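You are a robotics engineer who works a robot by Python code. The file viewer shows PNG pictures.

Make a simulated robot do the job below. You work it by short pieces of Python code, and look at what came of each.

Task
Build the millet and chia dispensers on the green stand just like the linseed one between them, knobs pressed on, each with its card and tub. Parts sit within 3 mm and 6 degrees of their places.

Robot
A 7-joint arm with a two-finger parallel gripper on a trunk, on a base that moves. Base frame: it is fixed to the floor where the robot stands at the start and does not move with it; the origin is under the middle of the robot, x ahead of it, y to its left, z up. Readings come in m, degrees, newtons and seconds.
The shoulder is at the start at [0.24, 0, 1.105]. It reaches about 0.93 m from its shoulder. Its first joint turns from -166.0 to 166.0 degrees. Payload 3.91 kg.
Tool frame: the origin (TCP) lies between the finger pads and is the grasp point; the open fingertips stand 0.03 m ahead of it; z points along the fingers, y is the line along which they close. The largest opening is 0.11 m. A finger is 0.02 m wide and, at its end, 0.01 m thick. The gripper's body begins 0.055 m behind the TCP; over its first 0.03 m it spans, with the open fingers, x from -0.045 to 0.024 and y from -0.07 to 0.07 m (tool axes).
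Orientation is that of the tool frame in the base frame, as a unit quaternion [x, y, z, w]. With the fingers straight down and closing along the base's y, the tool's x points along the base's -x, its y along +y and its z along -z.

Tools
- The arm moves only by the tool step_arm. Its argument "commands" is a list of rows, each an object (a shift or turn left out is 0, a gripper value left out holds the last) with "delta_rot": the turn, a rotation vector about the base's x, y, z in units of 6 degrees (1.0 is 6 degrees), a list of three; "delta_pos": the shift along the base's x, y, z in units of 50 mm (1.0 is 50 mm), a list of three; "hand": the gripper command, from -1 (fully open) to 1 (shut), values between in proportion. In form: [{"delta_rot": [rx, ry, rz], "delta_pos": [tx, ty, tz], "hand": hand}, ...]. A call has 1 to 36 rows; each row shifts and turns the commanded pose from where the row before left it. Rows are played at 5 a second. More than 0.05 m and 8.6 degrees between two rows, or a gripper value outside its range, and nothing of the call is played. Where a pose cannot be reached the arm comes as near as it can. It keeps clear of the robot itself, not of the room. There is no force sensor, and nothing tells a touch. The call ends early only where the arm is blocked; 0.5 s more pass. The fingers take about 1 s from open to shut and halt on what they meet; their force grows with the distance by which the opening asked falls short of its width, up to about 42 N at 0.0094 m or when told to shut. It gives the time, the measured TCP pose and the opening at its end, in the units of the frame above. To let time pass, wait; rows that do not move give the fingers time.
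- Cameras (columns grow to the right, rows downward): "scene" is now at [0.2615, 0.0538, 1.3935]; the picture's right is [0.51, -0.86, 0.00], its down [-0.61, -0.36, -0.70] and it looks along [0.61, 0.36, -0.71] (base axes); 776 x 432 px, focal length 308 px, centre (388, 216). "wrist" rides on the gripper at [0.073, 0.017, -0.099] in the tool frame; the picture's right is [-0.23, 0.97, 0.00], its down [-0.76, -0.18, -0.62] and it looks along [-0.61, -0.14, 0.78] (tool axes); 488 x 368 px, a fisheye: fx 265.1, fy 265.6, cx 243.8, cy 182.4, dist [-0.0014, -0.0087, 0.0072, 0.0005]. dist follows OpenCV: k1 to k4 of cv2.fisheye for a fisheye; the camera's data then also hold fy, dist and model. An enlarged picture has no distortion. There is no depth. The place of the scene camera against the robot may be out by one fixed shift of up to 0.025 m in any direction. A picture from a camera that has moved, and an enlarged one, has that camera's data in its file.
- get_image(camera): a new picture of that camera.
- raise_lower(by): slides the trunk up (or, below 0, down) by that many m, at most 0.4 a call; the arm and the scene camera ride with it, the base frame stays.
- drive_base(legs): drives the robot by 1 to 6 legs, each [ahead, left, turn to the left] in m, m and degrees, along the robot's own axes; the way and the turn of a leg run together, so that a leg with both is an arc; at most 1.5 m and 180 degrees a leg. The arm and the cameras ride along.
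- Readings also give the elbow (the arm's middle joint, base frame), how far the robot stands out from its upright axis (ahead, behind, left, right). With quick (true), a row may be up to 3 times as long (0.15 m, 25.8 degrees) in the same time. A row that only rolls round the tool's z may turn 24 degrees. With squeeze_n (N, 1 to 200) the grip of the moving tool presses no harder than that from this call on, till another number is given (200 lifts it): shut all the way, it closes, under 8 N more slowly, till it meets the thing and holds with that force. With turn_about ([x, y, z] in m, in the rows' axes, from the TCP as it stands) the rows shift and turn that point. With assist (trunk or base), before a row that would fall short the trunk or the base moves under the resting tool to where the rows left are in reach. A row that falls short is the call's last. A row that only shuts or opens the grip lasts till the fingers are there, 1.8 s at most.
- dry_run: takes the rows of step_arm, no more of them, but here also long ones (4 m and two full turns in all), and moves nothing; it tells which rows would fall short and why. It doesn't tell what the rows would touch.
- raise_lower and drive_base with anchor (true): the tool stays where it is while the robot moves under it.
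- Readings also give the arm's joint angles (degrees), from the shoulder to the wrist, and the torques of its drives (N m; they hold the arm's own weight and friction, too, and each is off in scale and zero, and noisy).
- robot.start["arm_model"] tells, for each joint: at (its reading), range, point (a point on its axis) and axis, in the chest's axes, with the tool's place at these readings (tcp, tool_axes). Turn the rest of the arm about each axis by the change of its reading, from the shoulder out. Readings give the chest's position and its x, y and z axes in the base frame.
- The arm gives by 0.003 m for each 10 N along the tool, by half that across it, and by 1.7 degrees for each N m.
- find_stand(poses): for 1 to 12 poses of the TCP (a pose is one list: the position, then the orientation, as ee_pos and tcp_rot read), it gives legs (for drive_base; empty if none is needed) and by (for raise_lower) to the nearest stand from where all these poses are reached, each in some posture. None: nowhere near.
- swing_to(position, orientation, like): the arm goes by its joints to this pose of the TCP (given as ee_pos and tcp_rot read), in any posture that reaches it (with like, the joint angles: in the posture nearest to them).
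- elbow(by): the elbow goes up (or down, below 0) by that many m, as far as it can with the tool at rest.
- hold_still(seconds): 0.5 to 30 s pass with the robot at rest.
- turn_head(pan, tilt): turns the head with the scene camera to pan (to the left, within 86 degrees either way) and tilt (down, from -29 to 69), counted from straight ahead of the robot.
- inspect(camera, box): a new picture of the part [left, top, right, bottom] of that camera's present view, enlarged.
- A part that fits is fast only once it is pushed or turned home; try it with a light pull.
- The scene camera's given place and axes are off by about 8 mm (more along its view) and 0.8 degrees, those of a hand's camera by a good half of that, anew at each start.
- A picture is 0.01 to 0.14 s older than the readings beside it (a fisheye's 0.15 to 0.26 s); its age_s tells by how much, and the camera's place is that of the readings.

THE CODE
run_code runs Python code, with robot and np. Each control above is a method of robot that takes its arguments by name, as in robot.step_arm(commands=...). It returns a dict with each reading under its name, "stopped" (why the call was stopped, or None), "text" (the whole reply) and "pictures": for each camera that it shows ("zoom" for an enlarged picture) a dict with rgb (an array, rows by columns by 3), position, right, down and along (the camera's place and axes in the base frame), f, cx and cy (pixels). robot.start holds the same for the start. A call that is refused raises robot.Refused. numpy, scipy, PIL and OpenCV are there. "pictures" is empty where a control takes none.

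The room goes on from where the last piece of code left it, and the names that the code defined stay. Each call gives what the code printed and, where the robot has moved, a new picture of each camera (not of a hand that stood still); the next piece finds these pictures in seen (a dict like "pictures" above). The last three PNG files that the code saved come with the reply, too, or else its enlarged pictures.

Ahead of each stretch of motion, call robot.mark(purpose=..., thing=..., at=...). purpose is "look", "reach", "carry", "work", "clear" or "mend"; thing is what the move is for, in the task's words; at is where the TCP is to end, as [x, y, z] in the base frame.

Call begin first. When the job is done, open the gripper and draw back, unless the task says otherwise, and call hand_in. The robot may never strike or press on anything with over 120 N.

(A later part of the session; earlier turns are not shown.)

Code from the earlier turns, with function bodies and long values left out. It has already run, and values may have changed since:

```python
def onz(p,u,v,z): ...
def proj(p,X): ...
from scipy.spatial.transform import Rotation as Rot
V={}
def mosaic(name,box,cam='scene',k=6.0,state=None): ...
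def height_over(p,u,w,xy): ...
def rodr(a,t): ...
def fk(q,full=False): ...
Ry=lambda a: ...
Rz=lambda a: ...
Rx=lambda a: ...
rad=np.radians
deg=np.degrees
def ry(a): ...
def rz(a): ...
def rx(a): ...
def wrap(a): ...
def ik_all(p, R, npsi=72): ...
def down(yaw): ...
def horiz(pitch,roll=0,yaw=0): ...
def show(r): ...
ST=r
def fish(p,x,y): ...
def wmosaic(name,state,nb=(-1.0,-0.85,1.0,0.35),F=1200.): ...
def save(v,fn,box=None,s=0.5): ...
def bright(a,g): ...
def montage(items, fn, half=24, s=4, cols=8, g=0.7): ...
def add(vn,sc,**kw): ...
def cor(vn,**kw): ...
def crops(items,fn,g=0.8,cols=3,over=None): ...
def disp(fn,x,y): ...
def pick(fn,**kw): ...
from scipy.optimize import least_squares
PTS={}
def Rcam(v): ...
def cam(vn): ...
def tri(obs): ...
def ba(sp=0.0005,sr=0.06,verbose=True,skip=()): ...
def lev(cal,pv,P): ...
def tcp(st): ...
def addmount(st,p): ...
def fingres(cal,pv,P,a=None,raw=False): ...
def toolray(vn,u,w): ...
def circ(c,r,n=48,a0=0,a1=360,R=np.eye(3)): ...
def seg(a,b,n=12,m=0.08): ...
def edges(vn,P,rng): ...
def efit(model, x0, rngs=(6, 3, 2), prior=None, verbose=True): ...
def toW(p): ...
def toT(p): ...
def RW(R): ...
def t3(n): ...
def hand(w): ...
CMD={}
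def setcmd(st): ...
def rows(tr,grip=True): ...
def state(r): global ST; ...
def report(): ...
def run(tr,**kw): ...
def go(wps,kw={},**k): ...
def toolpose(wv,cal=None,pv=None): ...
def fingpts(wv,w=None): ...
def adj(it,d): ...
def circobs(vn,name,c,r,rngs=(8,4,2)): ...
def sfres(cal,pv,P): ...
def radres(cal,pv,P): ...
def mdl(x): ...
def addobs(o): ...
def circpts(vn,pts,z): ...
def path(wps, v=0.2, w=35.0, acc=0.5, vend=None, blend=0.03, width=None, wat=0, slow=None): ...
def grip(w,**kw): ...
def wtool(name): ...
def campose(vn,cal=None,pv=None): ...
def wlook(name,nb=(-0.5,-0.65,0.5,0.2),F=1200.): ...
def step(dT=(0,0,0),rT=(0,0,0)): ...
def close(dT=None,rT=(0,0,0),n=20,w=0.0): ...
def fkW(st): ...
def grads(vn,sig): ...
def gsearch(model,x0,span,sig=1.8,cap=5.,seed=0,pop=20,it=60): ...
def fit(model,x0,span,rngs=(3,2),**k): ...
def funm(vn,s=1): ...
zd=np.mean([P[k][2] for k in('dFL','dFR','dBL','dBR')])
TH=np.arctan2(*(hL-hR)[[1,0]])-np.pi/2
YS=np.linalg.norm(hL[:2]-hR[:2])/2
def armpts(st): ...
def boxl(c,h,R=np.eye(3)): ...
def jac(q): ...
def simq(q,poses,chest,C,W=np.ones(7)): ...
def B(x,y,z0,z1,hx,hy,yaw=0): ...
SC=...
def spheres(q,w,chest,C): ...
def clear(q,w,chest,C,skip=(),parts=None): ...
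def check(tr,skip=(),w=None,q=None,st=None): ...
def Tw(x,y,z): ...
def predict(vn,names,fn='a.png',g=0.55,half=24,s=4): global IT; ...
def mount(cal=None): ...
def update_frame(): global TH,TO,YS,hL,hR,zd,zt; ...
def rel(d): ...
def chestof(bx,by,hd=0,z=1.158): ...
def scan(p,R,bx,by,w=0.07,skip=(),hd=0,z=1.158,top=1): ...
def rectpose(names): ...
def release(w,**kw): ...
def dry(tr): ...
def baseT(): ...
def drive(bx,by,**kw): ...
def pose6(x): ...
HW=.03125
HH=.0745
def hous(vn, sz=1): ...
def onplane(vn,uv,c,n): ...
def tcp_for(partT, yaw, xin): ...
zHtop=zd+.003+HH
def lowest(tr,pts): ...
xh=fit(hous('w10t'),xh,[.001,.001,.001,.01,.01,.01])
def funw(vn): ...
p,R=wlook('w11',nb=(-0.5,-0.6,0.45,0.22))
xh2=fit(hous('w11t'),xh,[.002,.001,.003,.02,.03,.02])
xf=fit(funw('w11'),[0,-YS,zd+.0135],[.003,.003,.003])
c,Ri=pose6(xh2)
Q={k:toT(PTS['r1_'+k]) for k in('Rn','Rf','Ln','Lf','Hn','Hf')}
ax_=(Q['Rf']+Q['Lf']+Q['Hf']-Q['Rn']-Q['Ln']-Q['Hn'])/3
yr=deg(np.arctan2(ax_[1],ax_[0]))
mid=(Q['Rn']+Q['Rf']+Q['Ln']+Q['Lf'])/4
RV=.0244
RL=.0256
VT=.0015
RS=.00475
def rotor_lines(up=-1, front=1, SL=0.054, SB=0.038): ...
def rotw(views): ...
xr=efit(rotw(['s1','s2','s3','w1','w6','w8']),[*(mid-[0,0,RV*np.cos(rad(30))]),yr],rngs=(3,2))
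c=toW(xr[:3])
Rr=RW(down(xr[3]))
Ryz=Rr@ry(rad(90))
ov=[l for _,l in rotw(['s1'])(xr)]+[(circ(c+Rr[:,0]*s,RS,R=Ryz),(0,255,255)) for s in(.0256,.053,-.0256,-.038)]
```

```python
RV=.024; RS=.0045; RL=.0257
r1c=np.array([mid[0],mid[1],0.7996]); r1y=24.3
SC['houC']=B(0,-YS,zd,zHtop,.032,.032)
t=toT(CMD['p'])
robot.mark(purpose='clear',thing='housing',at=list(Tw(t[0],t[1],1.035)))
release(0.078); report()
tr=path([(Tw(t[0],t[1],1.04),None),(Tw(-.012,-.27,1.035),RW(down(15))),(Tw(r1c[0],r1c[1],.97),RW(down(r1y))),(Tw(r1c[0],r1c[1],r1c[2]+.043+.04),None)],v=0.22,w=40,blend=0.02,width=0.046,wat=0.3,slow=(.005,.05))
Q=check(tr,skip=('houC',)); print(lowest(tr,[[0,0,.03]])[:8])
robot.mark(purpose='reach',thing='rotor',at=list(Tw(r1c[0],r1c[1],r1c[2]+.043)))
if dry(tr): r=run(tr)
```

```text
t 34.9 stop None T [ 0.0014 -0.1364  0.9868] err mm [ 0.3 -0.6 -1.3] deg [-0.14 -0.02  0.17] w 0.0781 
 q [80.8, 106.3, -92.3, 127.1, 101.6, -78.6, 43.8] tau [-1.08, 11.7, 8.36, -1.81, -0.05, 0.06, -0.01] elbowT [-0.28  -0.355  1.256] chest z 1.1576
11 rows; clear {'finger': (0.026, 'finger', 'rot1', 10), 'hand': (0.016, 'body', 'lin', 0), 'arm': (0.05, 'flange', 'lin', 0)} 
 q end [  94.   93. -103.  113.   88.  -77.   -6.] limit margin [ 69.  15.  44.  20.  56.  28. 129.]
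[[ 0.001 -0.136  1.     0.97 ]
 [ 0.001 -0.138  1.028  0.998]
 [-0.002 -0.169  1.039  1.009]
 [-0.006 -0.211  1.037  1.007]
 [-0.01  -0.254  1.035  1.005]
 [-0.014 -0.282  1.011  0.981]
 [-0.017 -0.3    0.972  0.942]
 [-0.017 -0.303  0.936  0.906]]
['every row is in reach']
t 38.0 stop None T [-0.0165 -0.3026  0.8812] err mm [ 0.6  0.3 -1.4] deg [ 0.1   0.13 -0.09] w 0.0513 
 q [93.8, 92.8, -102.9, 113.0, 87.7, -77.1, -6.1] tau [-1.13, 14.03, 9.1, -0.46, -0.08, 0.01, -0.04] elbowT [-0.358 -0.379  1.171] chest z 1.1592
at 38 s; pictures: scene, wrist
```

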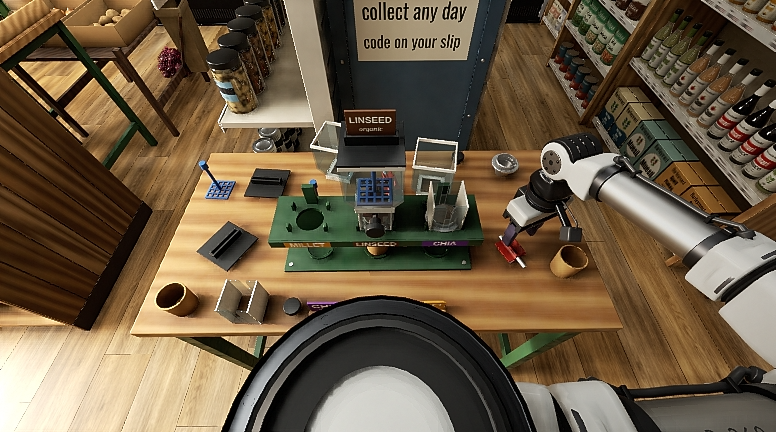

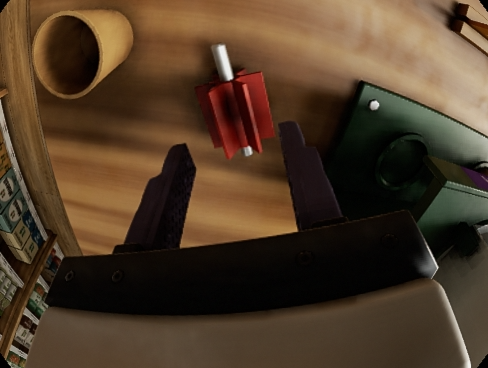

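```python
def rows(tr,grip=True):
    p,R,w=CMD['p'],CMD['R'],CMD['w']; out=[]
    for p2,R2,wd in tr:
        r=dict(delta_pos=[float(x) for x in (p2-p)/0.05],delta_rot=[float(x) for x in deg(Rot.from_matrix(R2@R.T).as_rotvec())/6])
        if grip and abs(wd-w)>1e-6: r['hand']=hand(wd)
        out.append(r); p,R,w=p2,R2,wd
    return out
p,R=wlook('w12',nb=(-0.35,-0.65,0.35,0.1))
def rott(vn,front=1):
    def m(x):
        c,R=pose6(x); L=rotor_lines()
        L=[L[i] for i in (0,3,4,5,7,8,9,11,13,15)] if False else L
        return [(vn,c+l@R.T) for l in L]
    return m
x0=np.r_[(toW(r1c)-p)@R,0,0,0]; print(x0)
xr=fit(rott('w12t'),x0,[.003,.003,.003,.02,.02,.03]); print(deg(xr[3:]))
c,Ri=pose6(xr); print('rotor T',toT(p+R@c))
fp=fingpts('w12')
mp=[(np.array([[sx*.0099,sy*(ST['grip_width']/2+.0005),.03]]),(0,255,0)) for sx in(1,-1) for sy in (1,-1)]
crops([('w12t',420,450,420,1.4)],'a.png',g=.6,over=[L for _,L in rott('w12t')(xr)]+mp)
```

```text
w12 tool T [-0.0157 -0.3017  0.883 ] vs cmd [1.3 1.2 0.4] [ 0.15  0.1  -0.04]
[ 0.00165548 -0.00083375  0.08341445  0.          0.          0.        ]
score 0.89 {'w12t': (0.82, 0.57)} [ 0.0002 -0.0006  0.0806  0.0139 -0.0132  0.0018]
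[ 0.79912989 -0.75633967  0.10180194]
rotor T [-0.0158326  -0.30206252  0.80240529]
at 38 s; pictures: a.png
```

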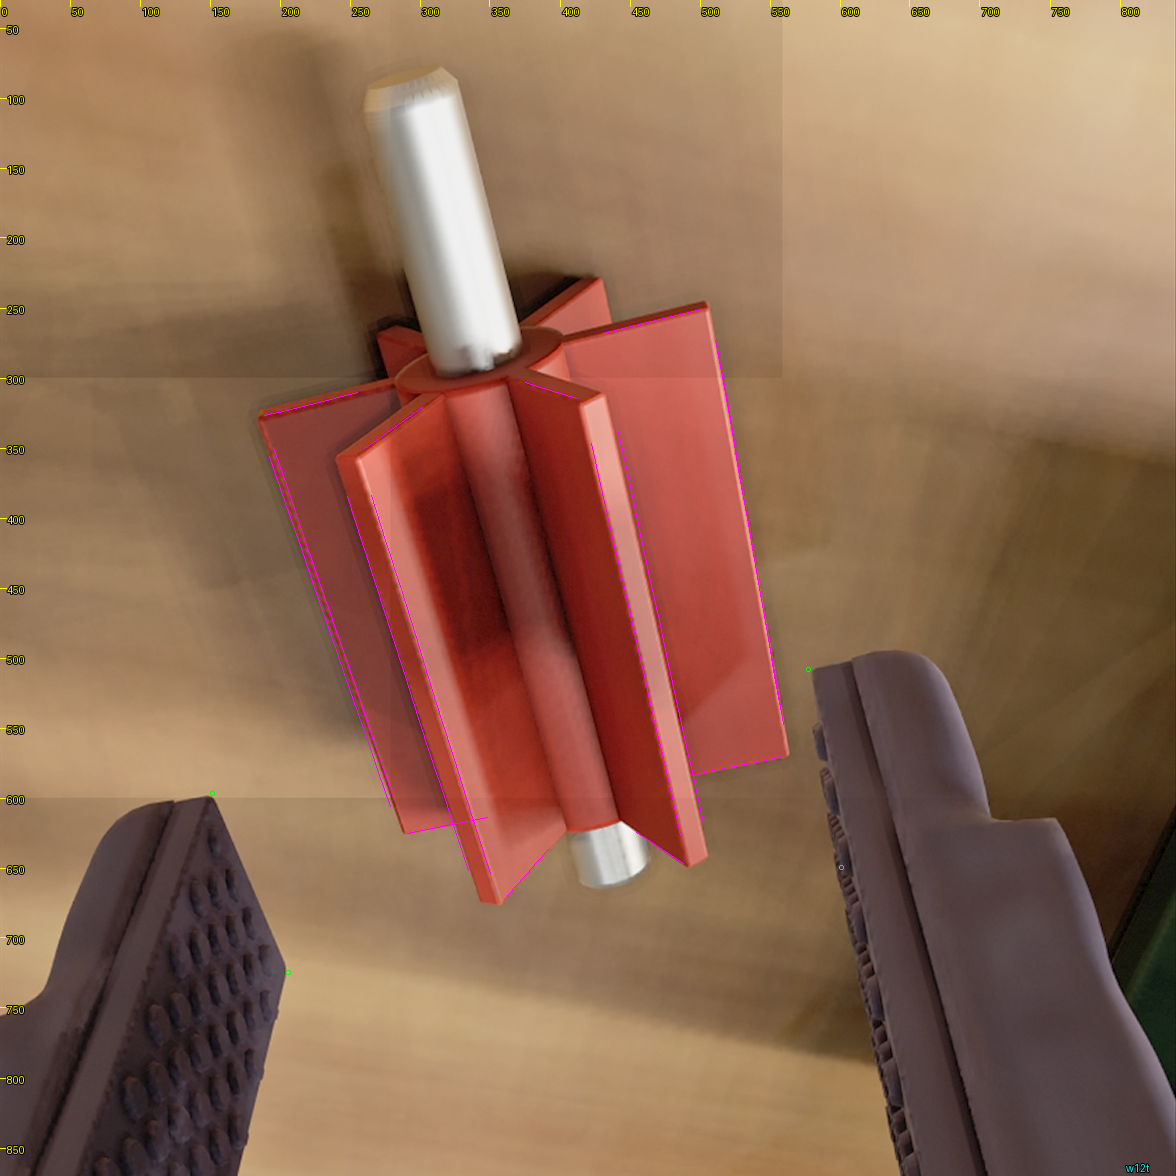

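```python
def relt(d): return CMD['p']+CMD['R']@np.array(d,float)
r=go([(relt([.0005,-.0006,.038]),None)],v=0.07,acc=0.25,slow=(0.01,0.025))
p,R=wlook('w13',nb=(-0.35,-0.65,0.35,0.1))
xr=fit(rott('w13t'),[0,0,.043,0,0,0],[.003,.003,.004,.02,.02,.03]); print(deg(xr[3:]))
```

```text
t 39.4 stop None T [-0.0177 -0.3035  0.8435] err mm [-0.5  0.1 -1.1] deg [ 0.1   0.13 -0.09] w 0.046 
 q [93.2, 89.5, -106.4, 111.5, 83.6, -75.0, -6.0] tau [-0.9, 14.2, 9.02, 0.48, -0.12, 0.08, 0.0] elbowT [-0.356 -0.377  1.146] chest z 1.1592
w13 tool T [-0.0172 -0.3023  0.8441] vs cmd [ 0.   1.3 -0.5] [ 0.11  0.17 -0.11]
score 0.85 {'w13t': (1.16, 0.48)} [-0.0009 -0.0006  0.0463  0.0106 -0.0244 -0.0049]
[ 0.60717172 -1.3954811  -0.2807387 ]
at 39 s; pictures: scene, wrist, 383_zoom.png, 384_zoom.png, 385_zoom.png
```

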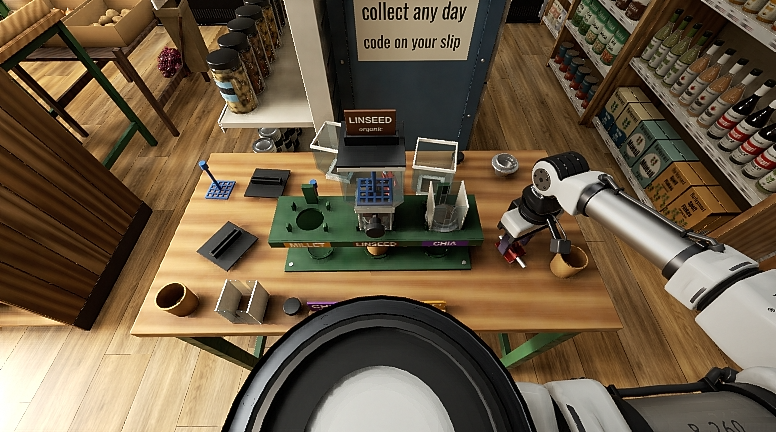

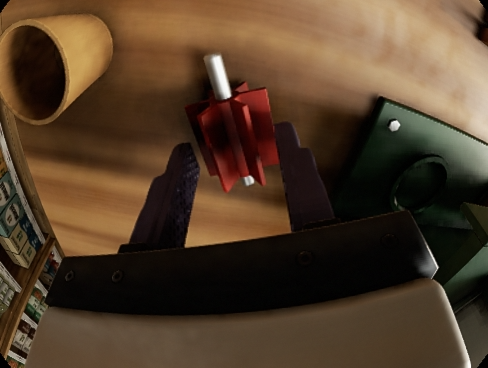

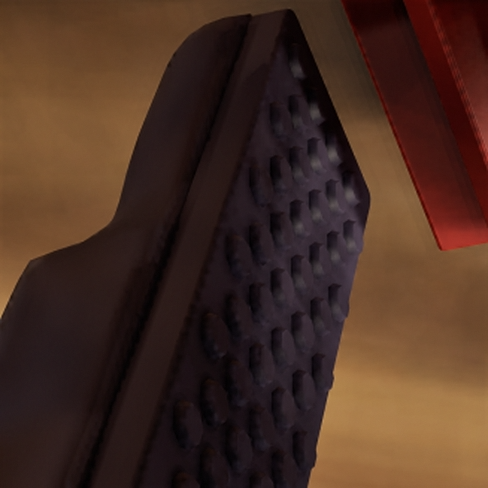

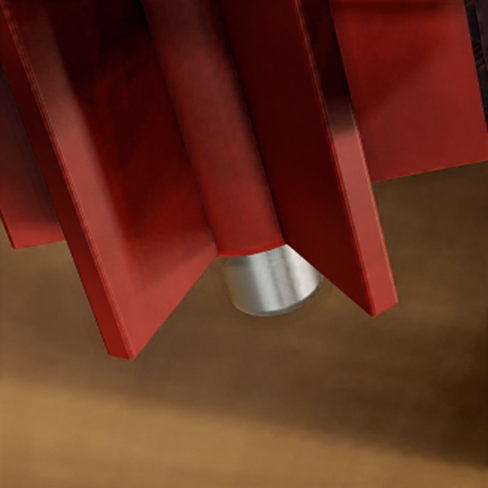

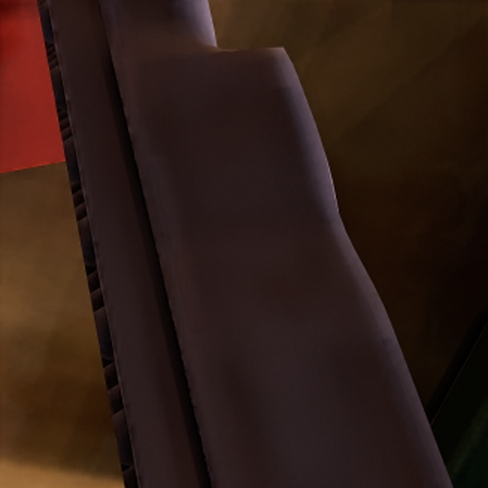

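```python
r=close((0,-.0004,-.001),n=18)
p,R=wlook('w14',nb=(-0.3,-0.65,0.3,0.1))
crops([('w14t',360,450,450,1.5)],'a.png',g=.55)
```

```text
t 41.3 stop None T [-0.0169 -0.3043  0.8433] err mm [ 0.4 -0.2 -0.3] deg [ 0.1   0.13 -0.09] w 0.0255 
 q [93.2, 89.4, -106.5, 111.4, 83.5, -75.0, -6.2] tau [-1.2, 14.56, 9.23, 0.47, -0.03, 0.04, 0.0] elbowT [-0.356 -0.377  1.146] chest z 1.1592
w14 tool T [-0.0168 -0.303   0.8434] vs cmd [ 0.4  1.  -0.2] [ 0.08  0.16 -0.08]
at 41 s; pictures: scene, wrist, a.png
```

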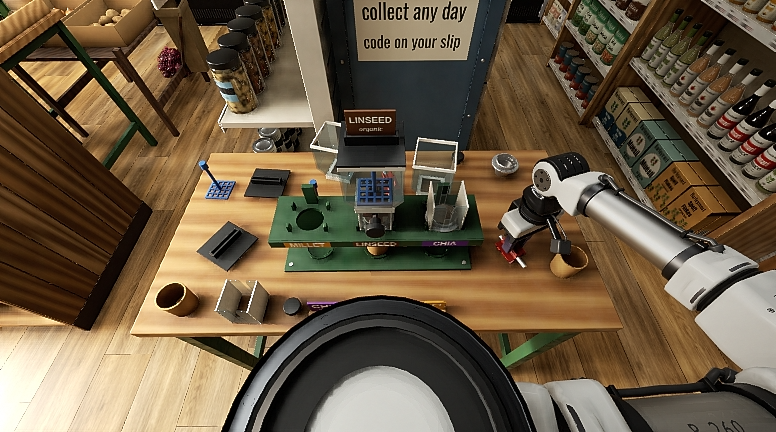

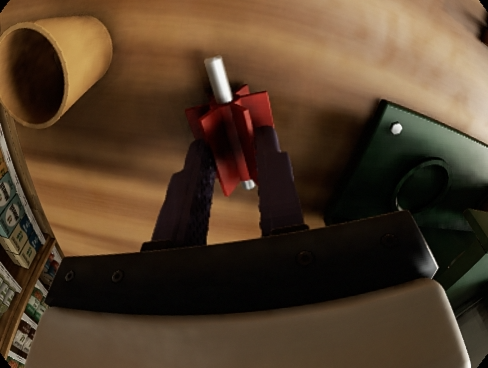

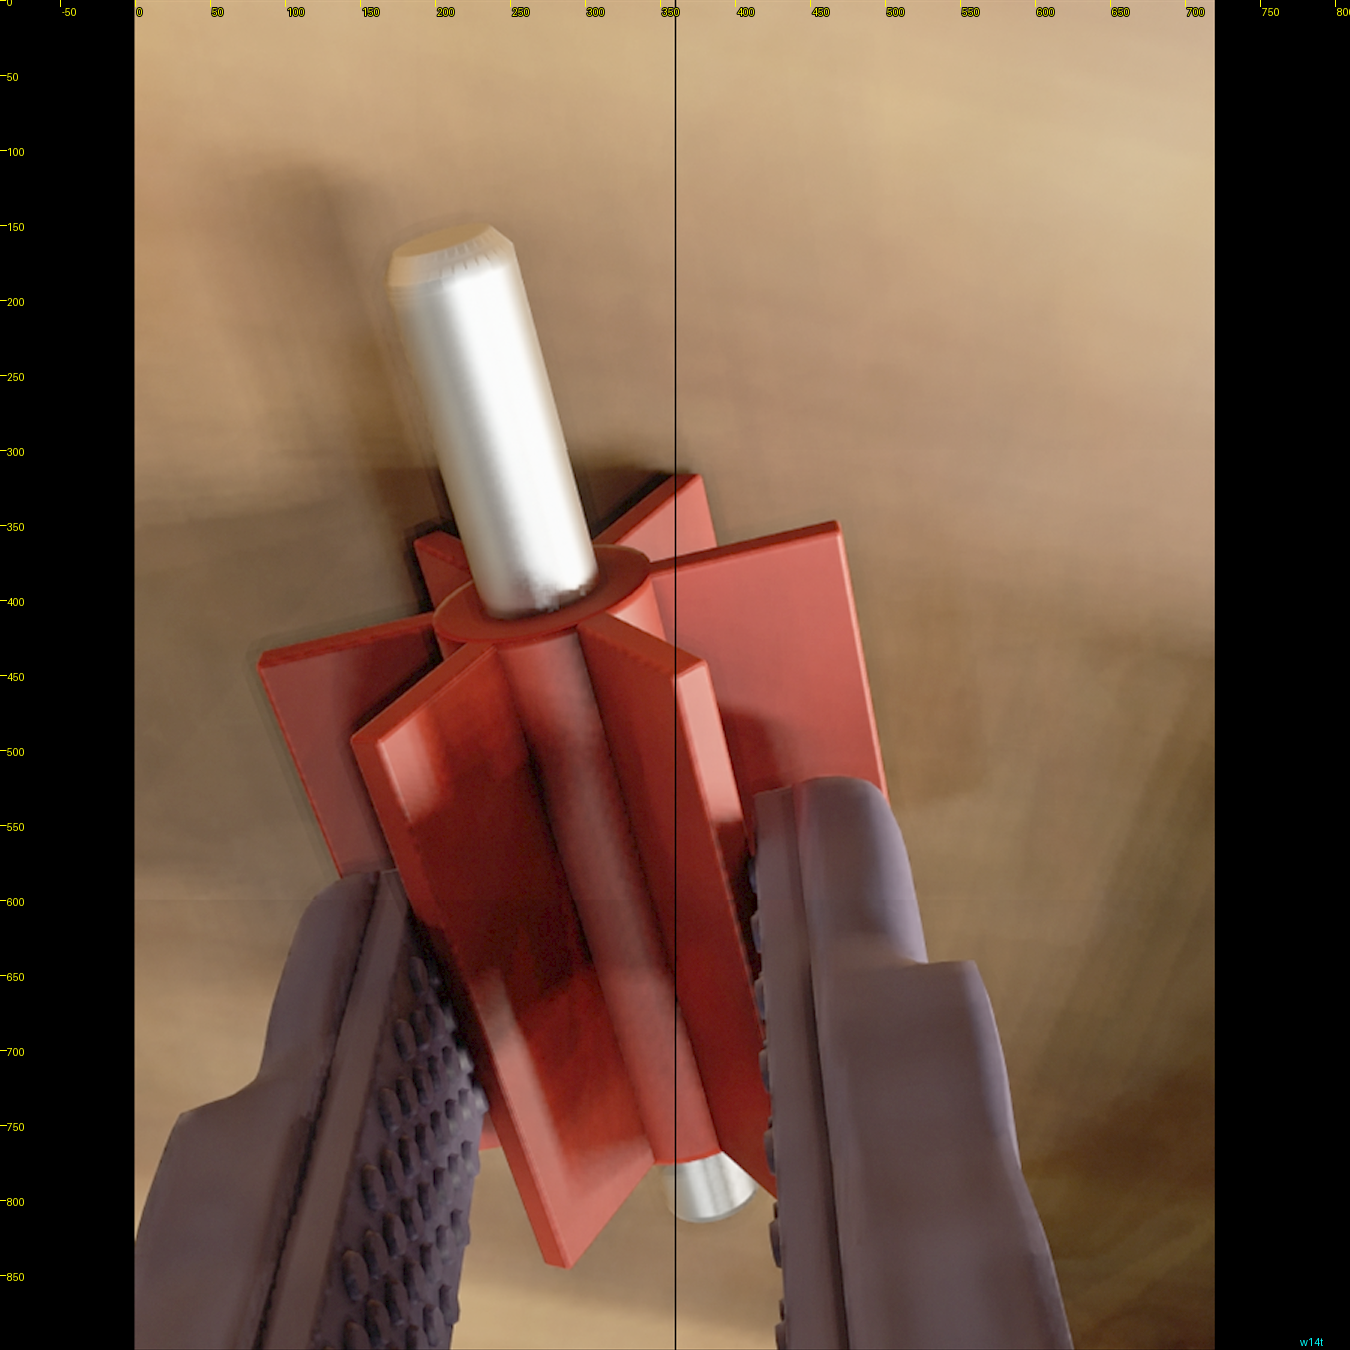

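```python
def pnp(obs,x0,prior=None,verbose=True):
    # obs: list of (view,uv,point in part frame)
    x0=np.array(x0,float); cams={o[0]:cam(o[0]) for o in obs}
    def res(x):
        c,R=pose6(x); o=np.concatenate([proj(cams[vn],c+R@np.array(X,float))[0]-uv for vn,uv,X in obs])
        return np.r_[o,(x-x0)/np.array(prior)] if prior is not None else o
    s=least_squares(res,x0,x_scale=0.001)
    if verbose: print('pnp',(s.x[:3]*1e3).round(1),deg(s.x[3:6]).round(2),'res',s.fun[:2*len(obs)].round(1),'sd',(np.sqrt(np.diag(np.linalg.inv(s.jac.T@s.jac)))*1e3).round(1))
    return s.x
def tip(a,e): return [e*RL,RV*np.sin(rad(a)),-RV*np.cos(rad(a))]
ob=[(*disp('a',*q),tip(a,e)) for q,a,e in[((260,659),-90,1),((366,740),-30,1),((692,669),30,1),((838,527),90,1),((688,474),150,1),((423,538),-150,1),((557,1265),-30,-1)]]
xr=pnp(ob,[0,0,.044,0,0,0],prior=[.003,.003,.002,.03,.01,.01])
SC.pop('rot1')
zax=zHtop-.040+RS
pg,Rg=tcp_for([0,-YS,zax],0,np.r_[xr[:3],0,0,0]); g=toT(pg); print(g)
t=toT(CMD['p'])
tr=path([(Tw(t[0],t[1],1.0),None),(Tw(-.012,-.265,1.07),RW(down(14))),(Tw(g[0],g[1]-.02,1.075),Rg),(Tw(g[0],g[1],g[2]+.072),None)],v=0.2,w=40,blend=0.02,slow=(.005,.04))
Q=check(tr); print(lowest(tr,[[0,0,.068]]))
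robot.mark(purpose='carry',thing='rotor',at=list(pg))
if dry(tr): r=run(tr)
```

```text
pnp [-1.2 -0.2 42.6] [ 0.61 -0.03  0.09] res [-1.   0.8 -0.3  0.7  0.4 -0.5  1.  -0.7 -1.   0.9  1.6 -0.4 -0.5 -0.9] sd [0.1 0.1 0.3 2.8 2.6 2.2]
[-0.00122837 -0.134906    0.98766868]
13 rows; clear {'finger': (0.043, 'finger', 'table', 0), 'hand': (0.023, 'body', 'lin', 12), 'arm': (0.06, 'flange', 'linC', 12)} 
 q end [ 83. 112. -83. 125. 112. -83.  41.] limit margin [ 68.  12.  42.  22.  52.  26. 131.]
[[-0.017 -0.304  0.854  0.786]
 [-0.017 -0.304  0.882  0.814]
 [-0.017 -0.304  0.919  0.851]
 [-0.017 -0.304  0.957  0.889]
 [-0.017 -0.303  0.993  0.925]
 [-0.015 -0.289  1.027  0.959]
 [-0.013 -0.27   1.059  0.991]
 [-0.01  -0.24   1.071  1.003]
 [-0.006 -0.203  1.073  1.005]
 [-0.003 -0.172  1.074  1.006]
 [-0.002 -0.152  1.07   1.002]
 [-0.001 -0.14   1.064  0.996]
 [-0.001 -0.135  1.06   0.992]]
['every row is in reach']
t 44.4 stop None T [-0.0013 -0.1348  1.0588] err mm [-0.   0.1 -0.9] deg [0.24 0.09 0.19] w 0.0255 
 q [82.6, 108.4, -81.6, 124.8, 110.0, -86.0, 41.7] tau [-0.89, 11.52, 8.74, -2.86, -0.13, 0.14, 0.03] elbowT [-0.288 -0.349  1.277] chest z 1.1576
at 44 s; pictures: scene, wrist
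```

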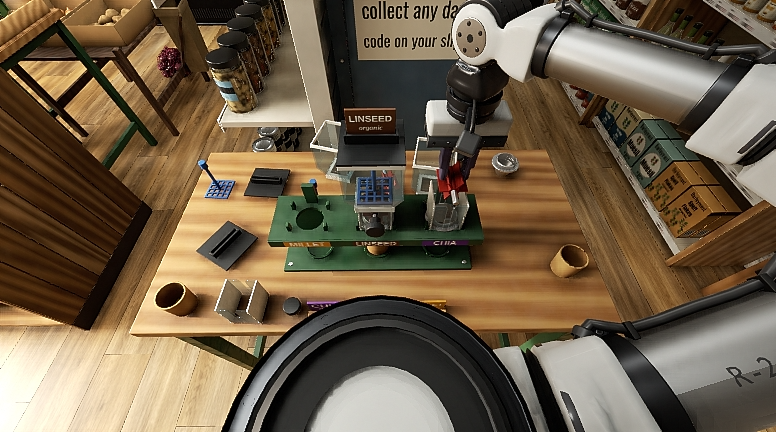

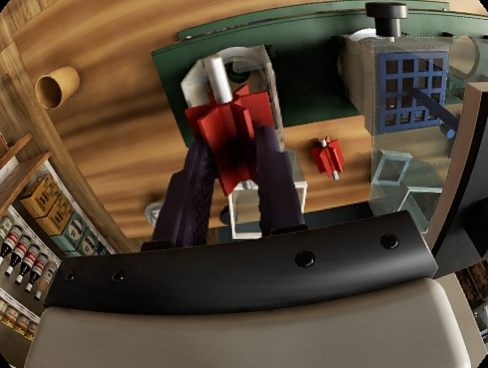

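```python
p,R=wlook('w15',nb=(-0.45,-0.75,1.1,0.3))
def hous2(vn):
    def m(x):
        c=toW(x[:3]); R=RW(down(x[3])); L=[]
        for s in(1,-1):
            for y in(HW,HW-.003): L.append(seg([0.005 if s<0 else -.02,s*y,0],[HW,s*y,0],12))
            L.append(seg([HW,s*HW,0],[HW,s*HW,HH*.7],12))
            for xx in (HW,HW-.003): L.append(seg([xx,s*.011,0],[xx,s*(HW-.003),0],6))
        return [(vn,c+l@R.T) for l in L]
    return m
xo=fit(hous2('w15'),[0,-YS,zHtop,0],[.003,.003,.003,2])
c,Ri=pose6(xr); rc=toT(p+R@c); print('rotor T',rc.round(4),'to housing',((xo[:3]-rc)*1e3).round(1),'yaw',deg(Rot.from_matrix(R@Ri@RW(down(0)).T).as_rotvec()@rz(TH)).round(2))
crops([('w15',480,500,400,1.5)],'a.png',g=.6,over=[L for _,L in hous2('w15')(xo)]+[((p+R@(c+Ri@tip(a,1)))[None],(0,255,0)) for a in range(-150,180,60)])
crops([('w15',1000,780,200,3)],'b.png',g=.7)
```

```text
w15 tool T [-0.0011 -0.1342  1.059 ] vs cmd [ 0.2  0.7 -0.7] [ 0.33 -0.06  0.14]
score 0.84 {'w15': (0.41, 0.6)} [-0.0022 -0.1345  0.983   0.1779]
rotor T [ 0.0002 -0.1341  1.0164] to housing [ -2.4  -0.4 -33.4] yaw [-0.28 -0.08  0.05]
at 44 s; pictures: a.png, b.png
```

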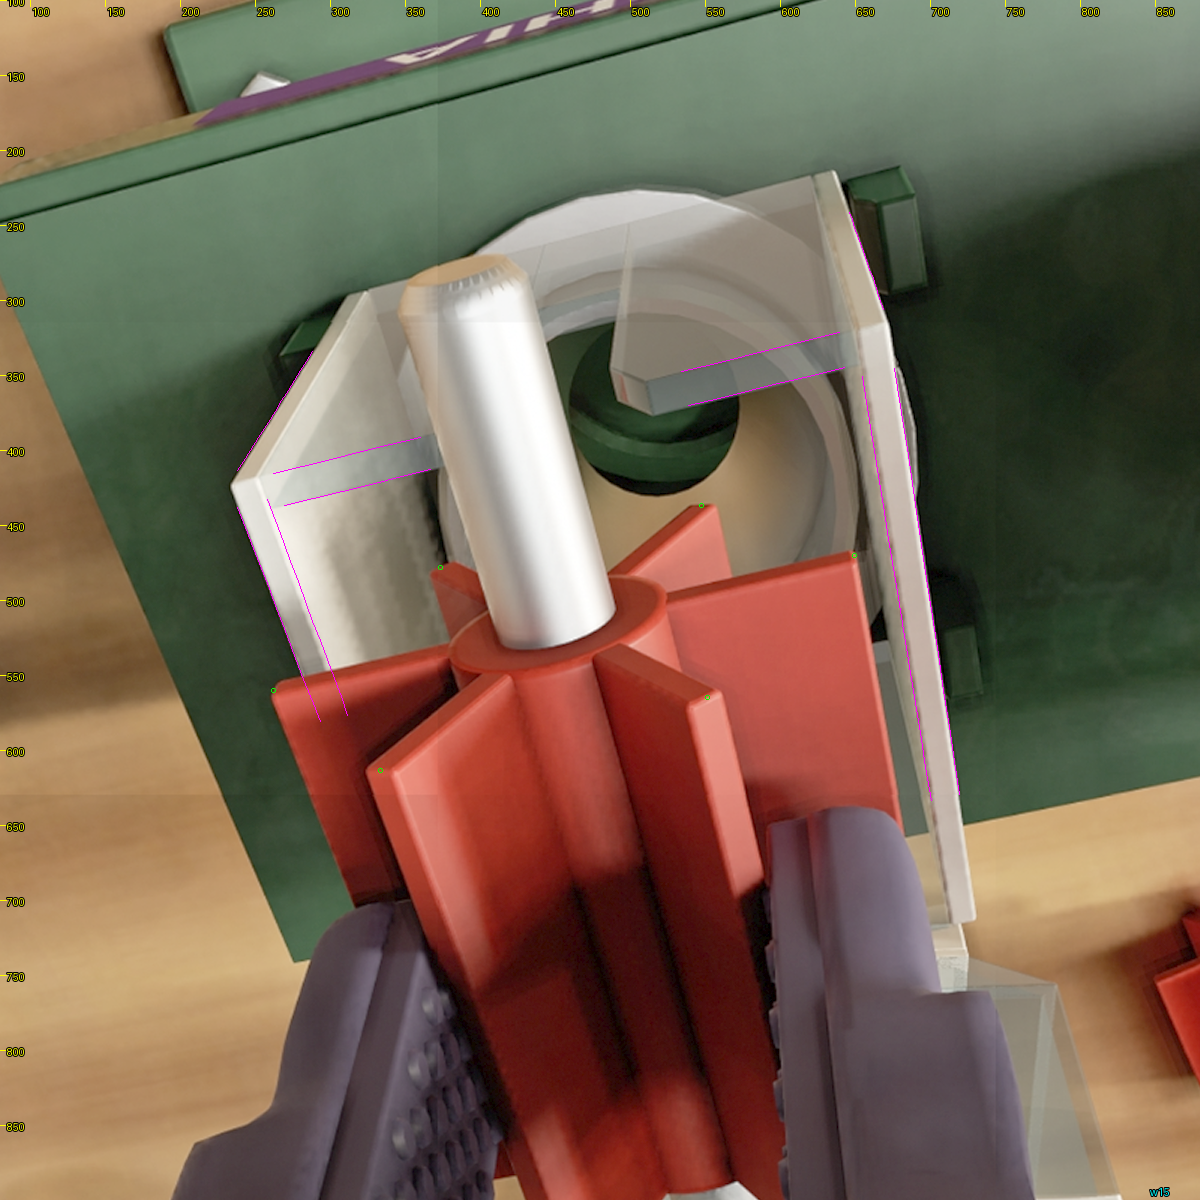

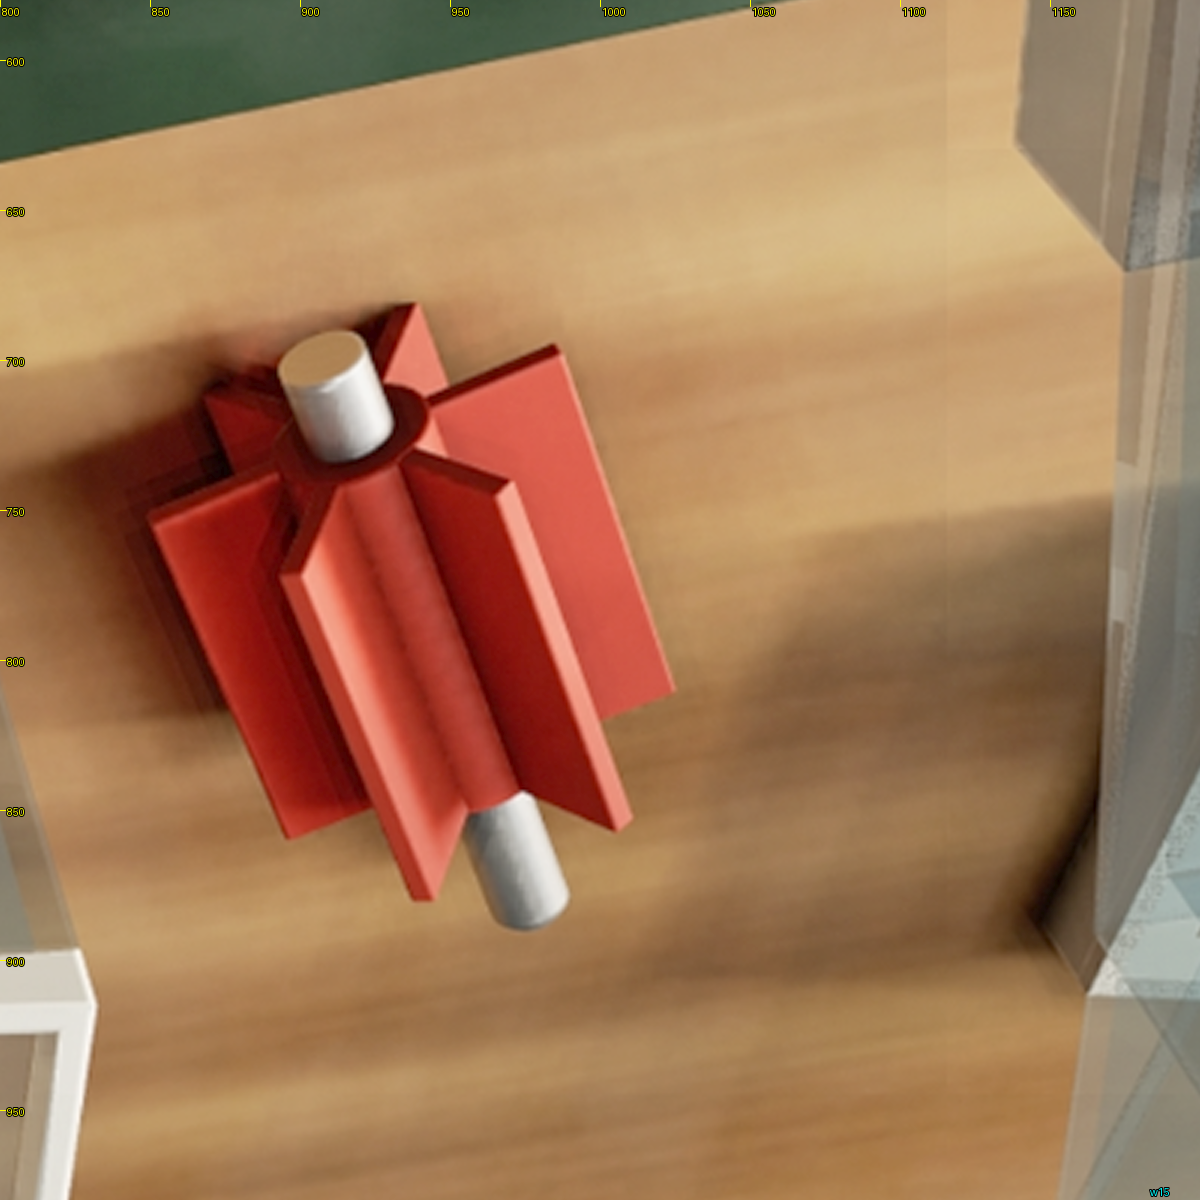

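```python
r=go([(rel([-.0017,-.0003,-.007]),None),(rel([-.0017,-.0003,-.0690]),None)],v=0.045,acc=0.2,blend=0.003,slow=(0.01,0.02))
p,R=wlook('w16',nb=(-0.45,-0.7,0.45,0.15))
xo=fit(hous2('w16'),[-.001,-YS,zHtop,0],[.003,.003,.003,2])
rc=toT(p+R@c); print('rotor T',rc.round(4),'to housing',((xo[:3]-rc)*1e3).round(1))
crops([('w16',520,500,500,1.25)],'a.png',g=.6,over=[L for _,L in hous2('w16')(xo)]+[((p+R@(c+Ri@tip(a,1)))[None],(0,255,0)) for a in range(-150,180,60)])
```

```text
t 46.8 stop None T [-0.0021 -0.1344  0.9906] err mm [ 0.8  0.8 -0.1] deg [0.24 0.09 0.31] w 0.0255 
 q [81.5, 105.0, -90.8, 127.5, 101.7, -80.2, 43.7] tau [-1.41, 11.87, 8.37, -1.84, -0.13, 0.05, 0.0] elbowT [-0.285 -0.356  1.252] chest z 1.1567
w16 tool T [-0.0025 -0.1349  0.9893] vs cmd [ 0.5  0.3 -1.4] [0.3  0.02 0.07]
score 0.88 {'w16': (0.22, 0.67)} [-0.0009 -0.1352  0.9802  0.0846]
rotor T [-0.0012 -0.1348  0.9467] to housing [ 0.4 -0.4 33.6]
at 47 s; pictures: scene, wrist, a.png
```

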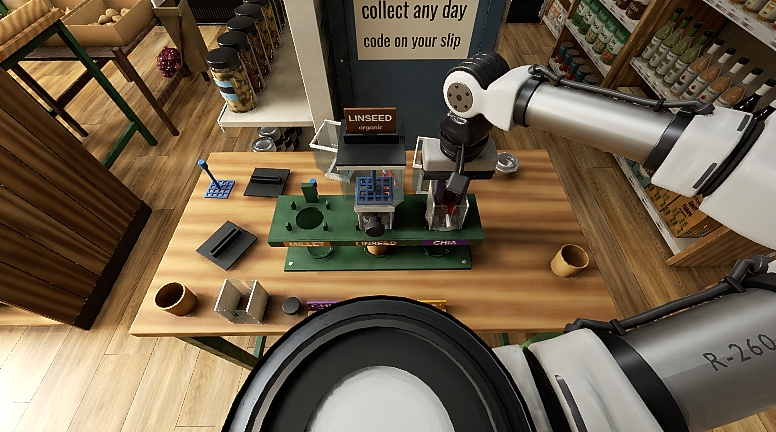

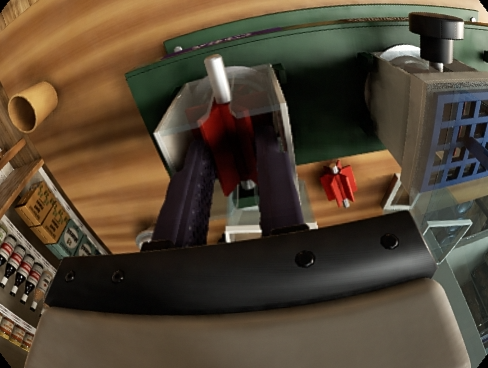

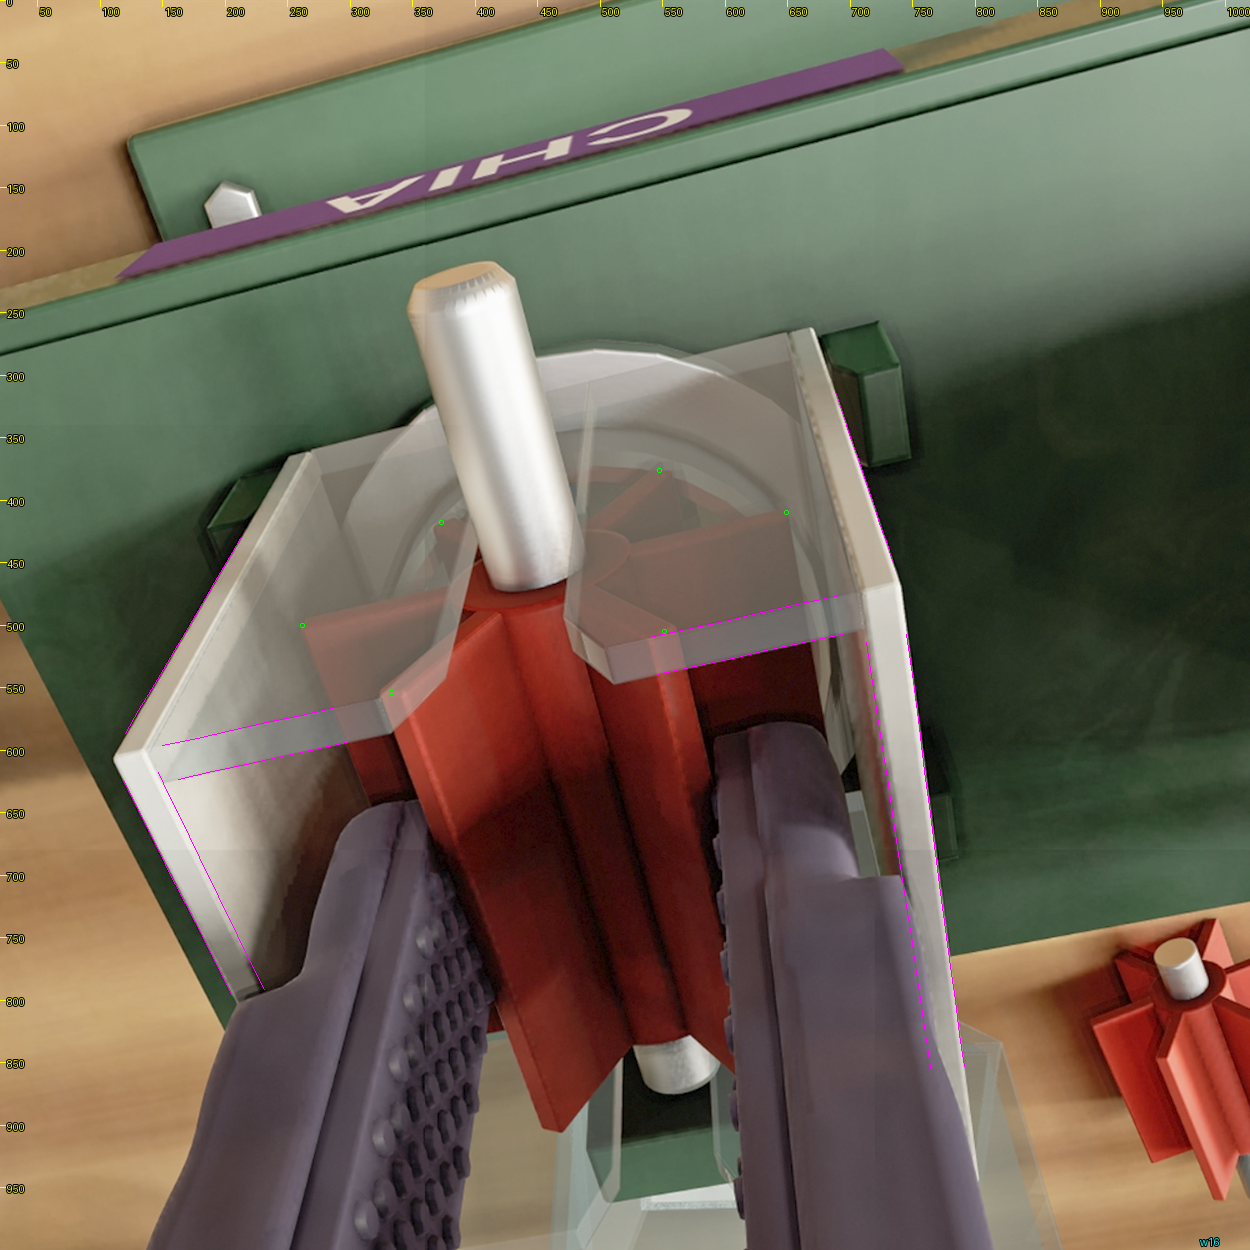

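```python
c2,y2,a,b=rectpose(['h2_FL','h2_FR','h2_BR','h2_BL']); print(c2,y2,a,b)
s=step((0,-.0003,-.0015)); rs=rows([s],False); CMD['p']=s[0]
robot.mark(purpose='clear',thing='rotor',at=list(rel([0,0,.045])))
r=robot.step_arm(commands=rs+[dict(hand=hand(.031))]); state(r); CMD['w']=.031; report()
t=toT(CMD['p'])
tr1=path([(Tw(t[0],t[1],1.04),None),(Tw(.13,c2[1]-.003,1.04),RW(down(y2))),(Tw(c2[0],c2[1],1.01),None),(Tw(c2[0],c2[1],c2[2]+.055),None)],v=0.18,acc=0.25,vend=.4,w=40,blend=0.015,width=0.11,wat=0.27,slow=(.005,.05))
Q=check(tr1,skip=('houC',)); print(lowest(tr1,[[0,0,.03]])[:7],[x[2] for x in tr1])
robot.mark(purpose='reach',thing='hopper',at=list(Tw(c2[0],c2[1],c2[2]+.005)))
if dry(tr1): r=run(tr1)
```

```text
[ 0.18010657 -0.13964558  0.90862266] -10.671374478437322 0.09846023030673279 0.09781065538558875
t 47.7 stop None T [-0.0028 -0.1341  0.9874] err mm [ 0.1  1.4 -1.8] deg [-0.13 -0.1   0.31] w 0.0307 
 q [81.2, 104.9, -91.2, 127.6, 101.2, -80.1, 44.0] tau [-0.77, 11.63, 8.3, -1.71, -0.04, 0.11, 0.01] elbowT [-0.284 -0.357  1.247] chest z 1.1566
12 rows; clear {'finger': (0.02, 'finger', 'lin', 4), 'hand': (0.016, 'body', 'lin', 0), 'arm': (0.049, 'flange', 'lin', 0)} 
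 q end [ 56. 101. -99.  90. 101. -81.  42.] limit margin [ 82.  16.  48.  20.  56.  30. 127.]
[[-0.003 -0.136  0.995  0.965]
 [-0.003 -0.136  1.01   0.98 ]
 [-0.001 -0.136  1.032  1.002]
 [ 0.022 -0.137  1.04   1.01 ]
 [ 0.055 -0.139  1.04   1.01 ]
 [ 0.089 -0.14   1.04   1.01 ]
 [ 0.122 -0.142  1.039  1.009]] [0.031, 0.031, 0.031, 0.031, 0.11, 0.11, 0.11, 0.11, 0.11, 0.11, 0.11, 0.11]
['every row is in reach']
t 50.5 stop None T [ 0.181  -0.1397  0.9636] err mm [ 0.9 -0.1 -0. ] deg [-0.11  0.02  0.17] w 0.1094 
 q [55.9, 100.2, -98.9, 89.9, 100.3, -81.4, 41.9] tau [-0.91, 17.33, 9.44, -1.83, -0.06, 0.1, -0.03] elbowT [-0.141 -0.294  1.219] chest z 1.1582
at 50 s; pictures: scene, wrist
```

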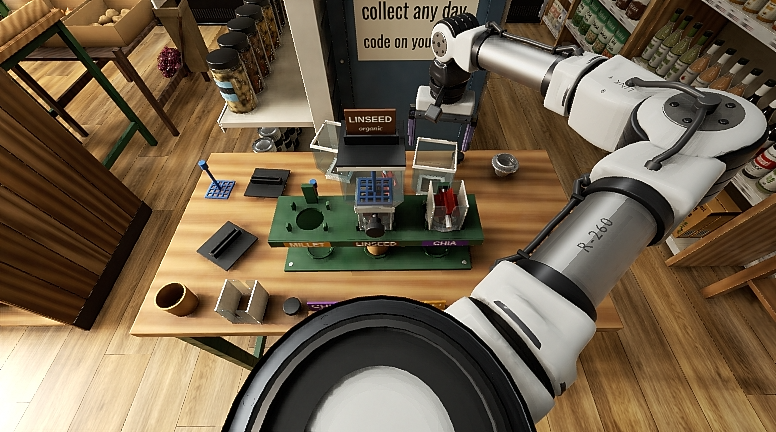

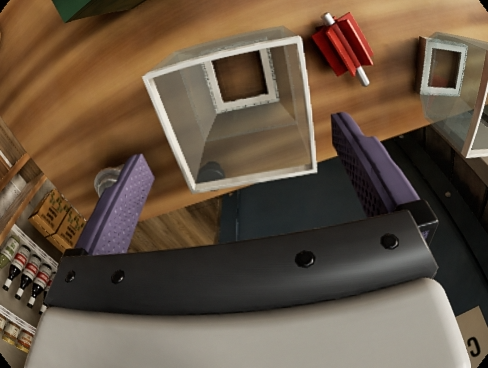

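```python
p,R=wlook('w17',nb=(-0.55,-0.75,1.3,0.15))
v=mosaic('s17',[335,160,480,255],state=ST)
PW=.049
def hopw(vn,W=True):
    def m(x):
        if W: c=toW(x[:3]); R=RW(down(x[3]))
        else: c,R=pose6(x)
        L=[]
        for s in(1,-1):
            for y in(PW,PW-.003):
                L.append(seg([-y,s*y,0],[y,s*y,0],14)); L.append(seg([s*y,-y,0],[s*y,y,0],14))
        return [(vn,c+l@R.T) for l in L]
    return m
xo=fit(hopw('w17'),[*c2,y2],[.003,.003,.003,2]); print('in tool',((toW(xo[:3])-p)@R*1e3).round(1))
crops([('w17',620,520,480,1.25)],'a.png',g=.7,over=[L for _,L in hopw('w17')(xo)])
def rotov(yc,x0=-.001):
    c=Tw(x0,yc,zax); Rr=RW(down(0)); Ryz=Rr@ry(rad(90))
    return [(circ(c+Rr[:,0]*s,RS,R=Ryz),(0,255,255)) for s in(.0256,.051,-.037)]
crops([('s17',660,290,190,3)],'b.png',g=.7,over=rotov(-YS)+[boxl(Tw(-.001,-YS,zHtop-HH/2),[HW,HW,HH/2],rz(TH))])
```

```text
w17 tool T [ 0.1816 -0.1397  0.9626] vs cmd [ 1.5 -0.  -1. ] [-0.13  0.04  0.17]
score 0.89 {'w17': (0.21, 0.81)} [  0.1816  -0.1392   0.9059 -10.69  ]
in tool [ 0.   0.6 56.7]
at 50 s; pictures: a.png, b.png
```

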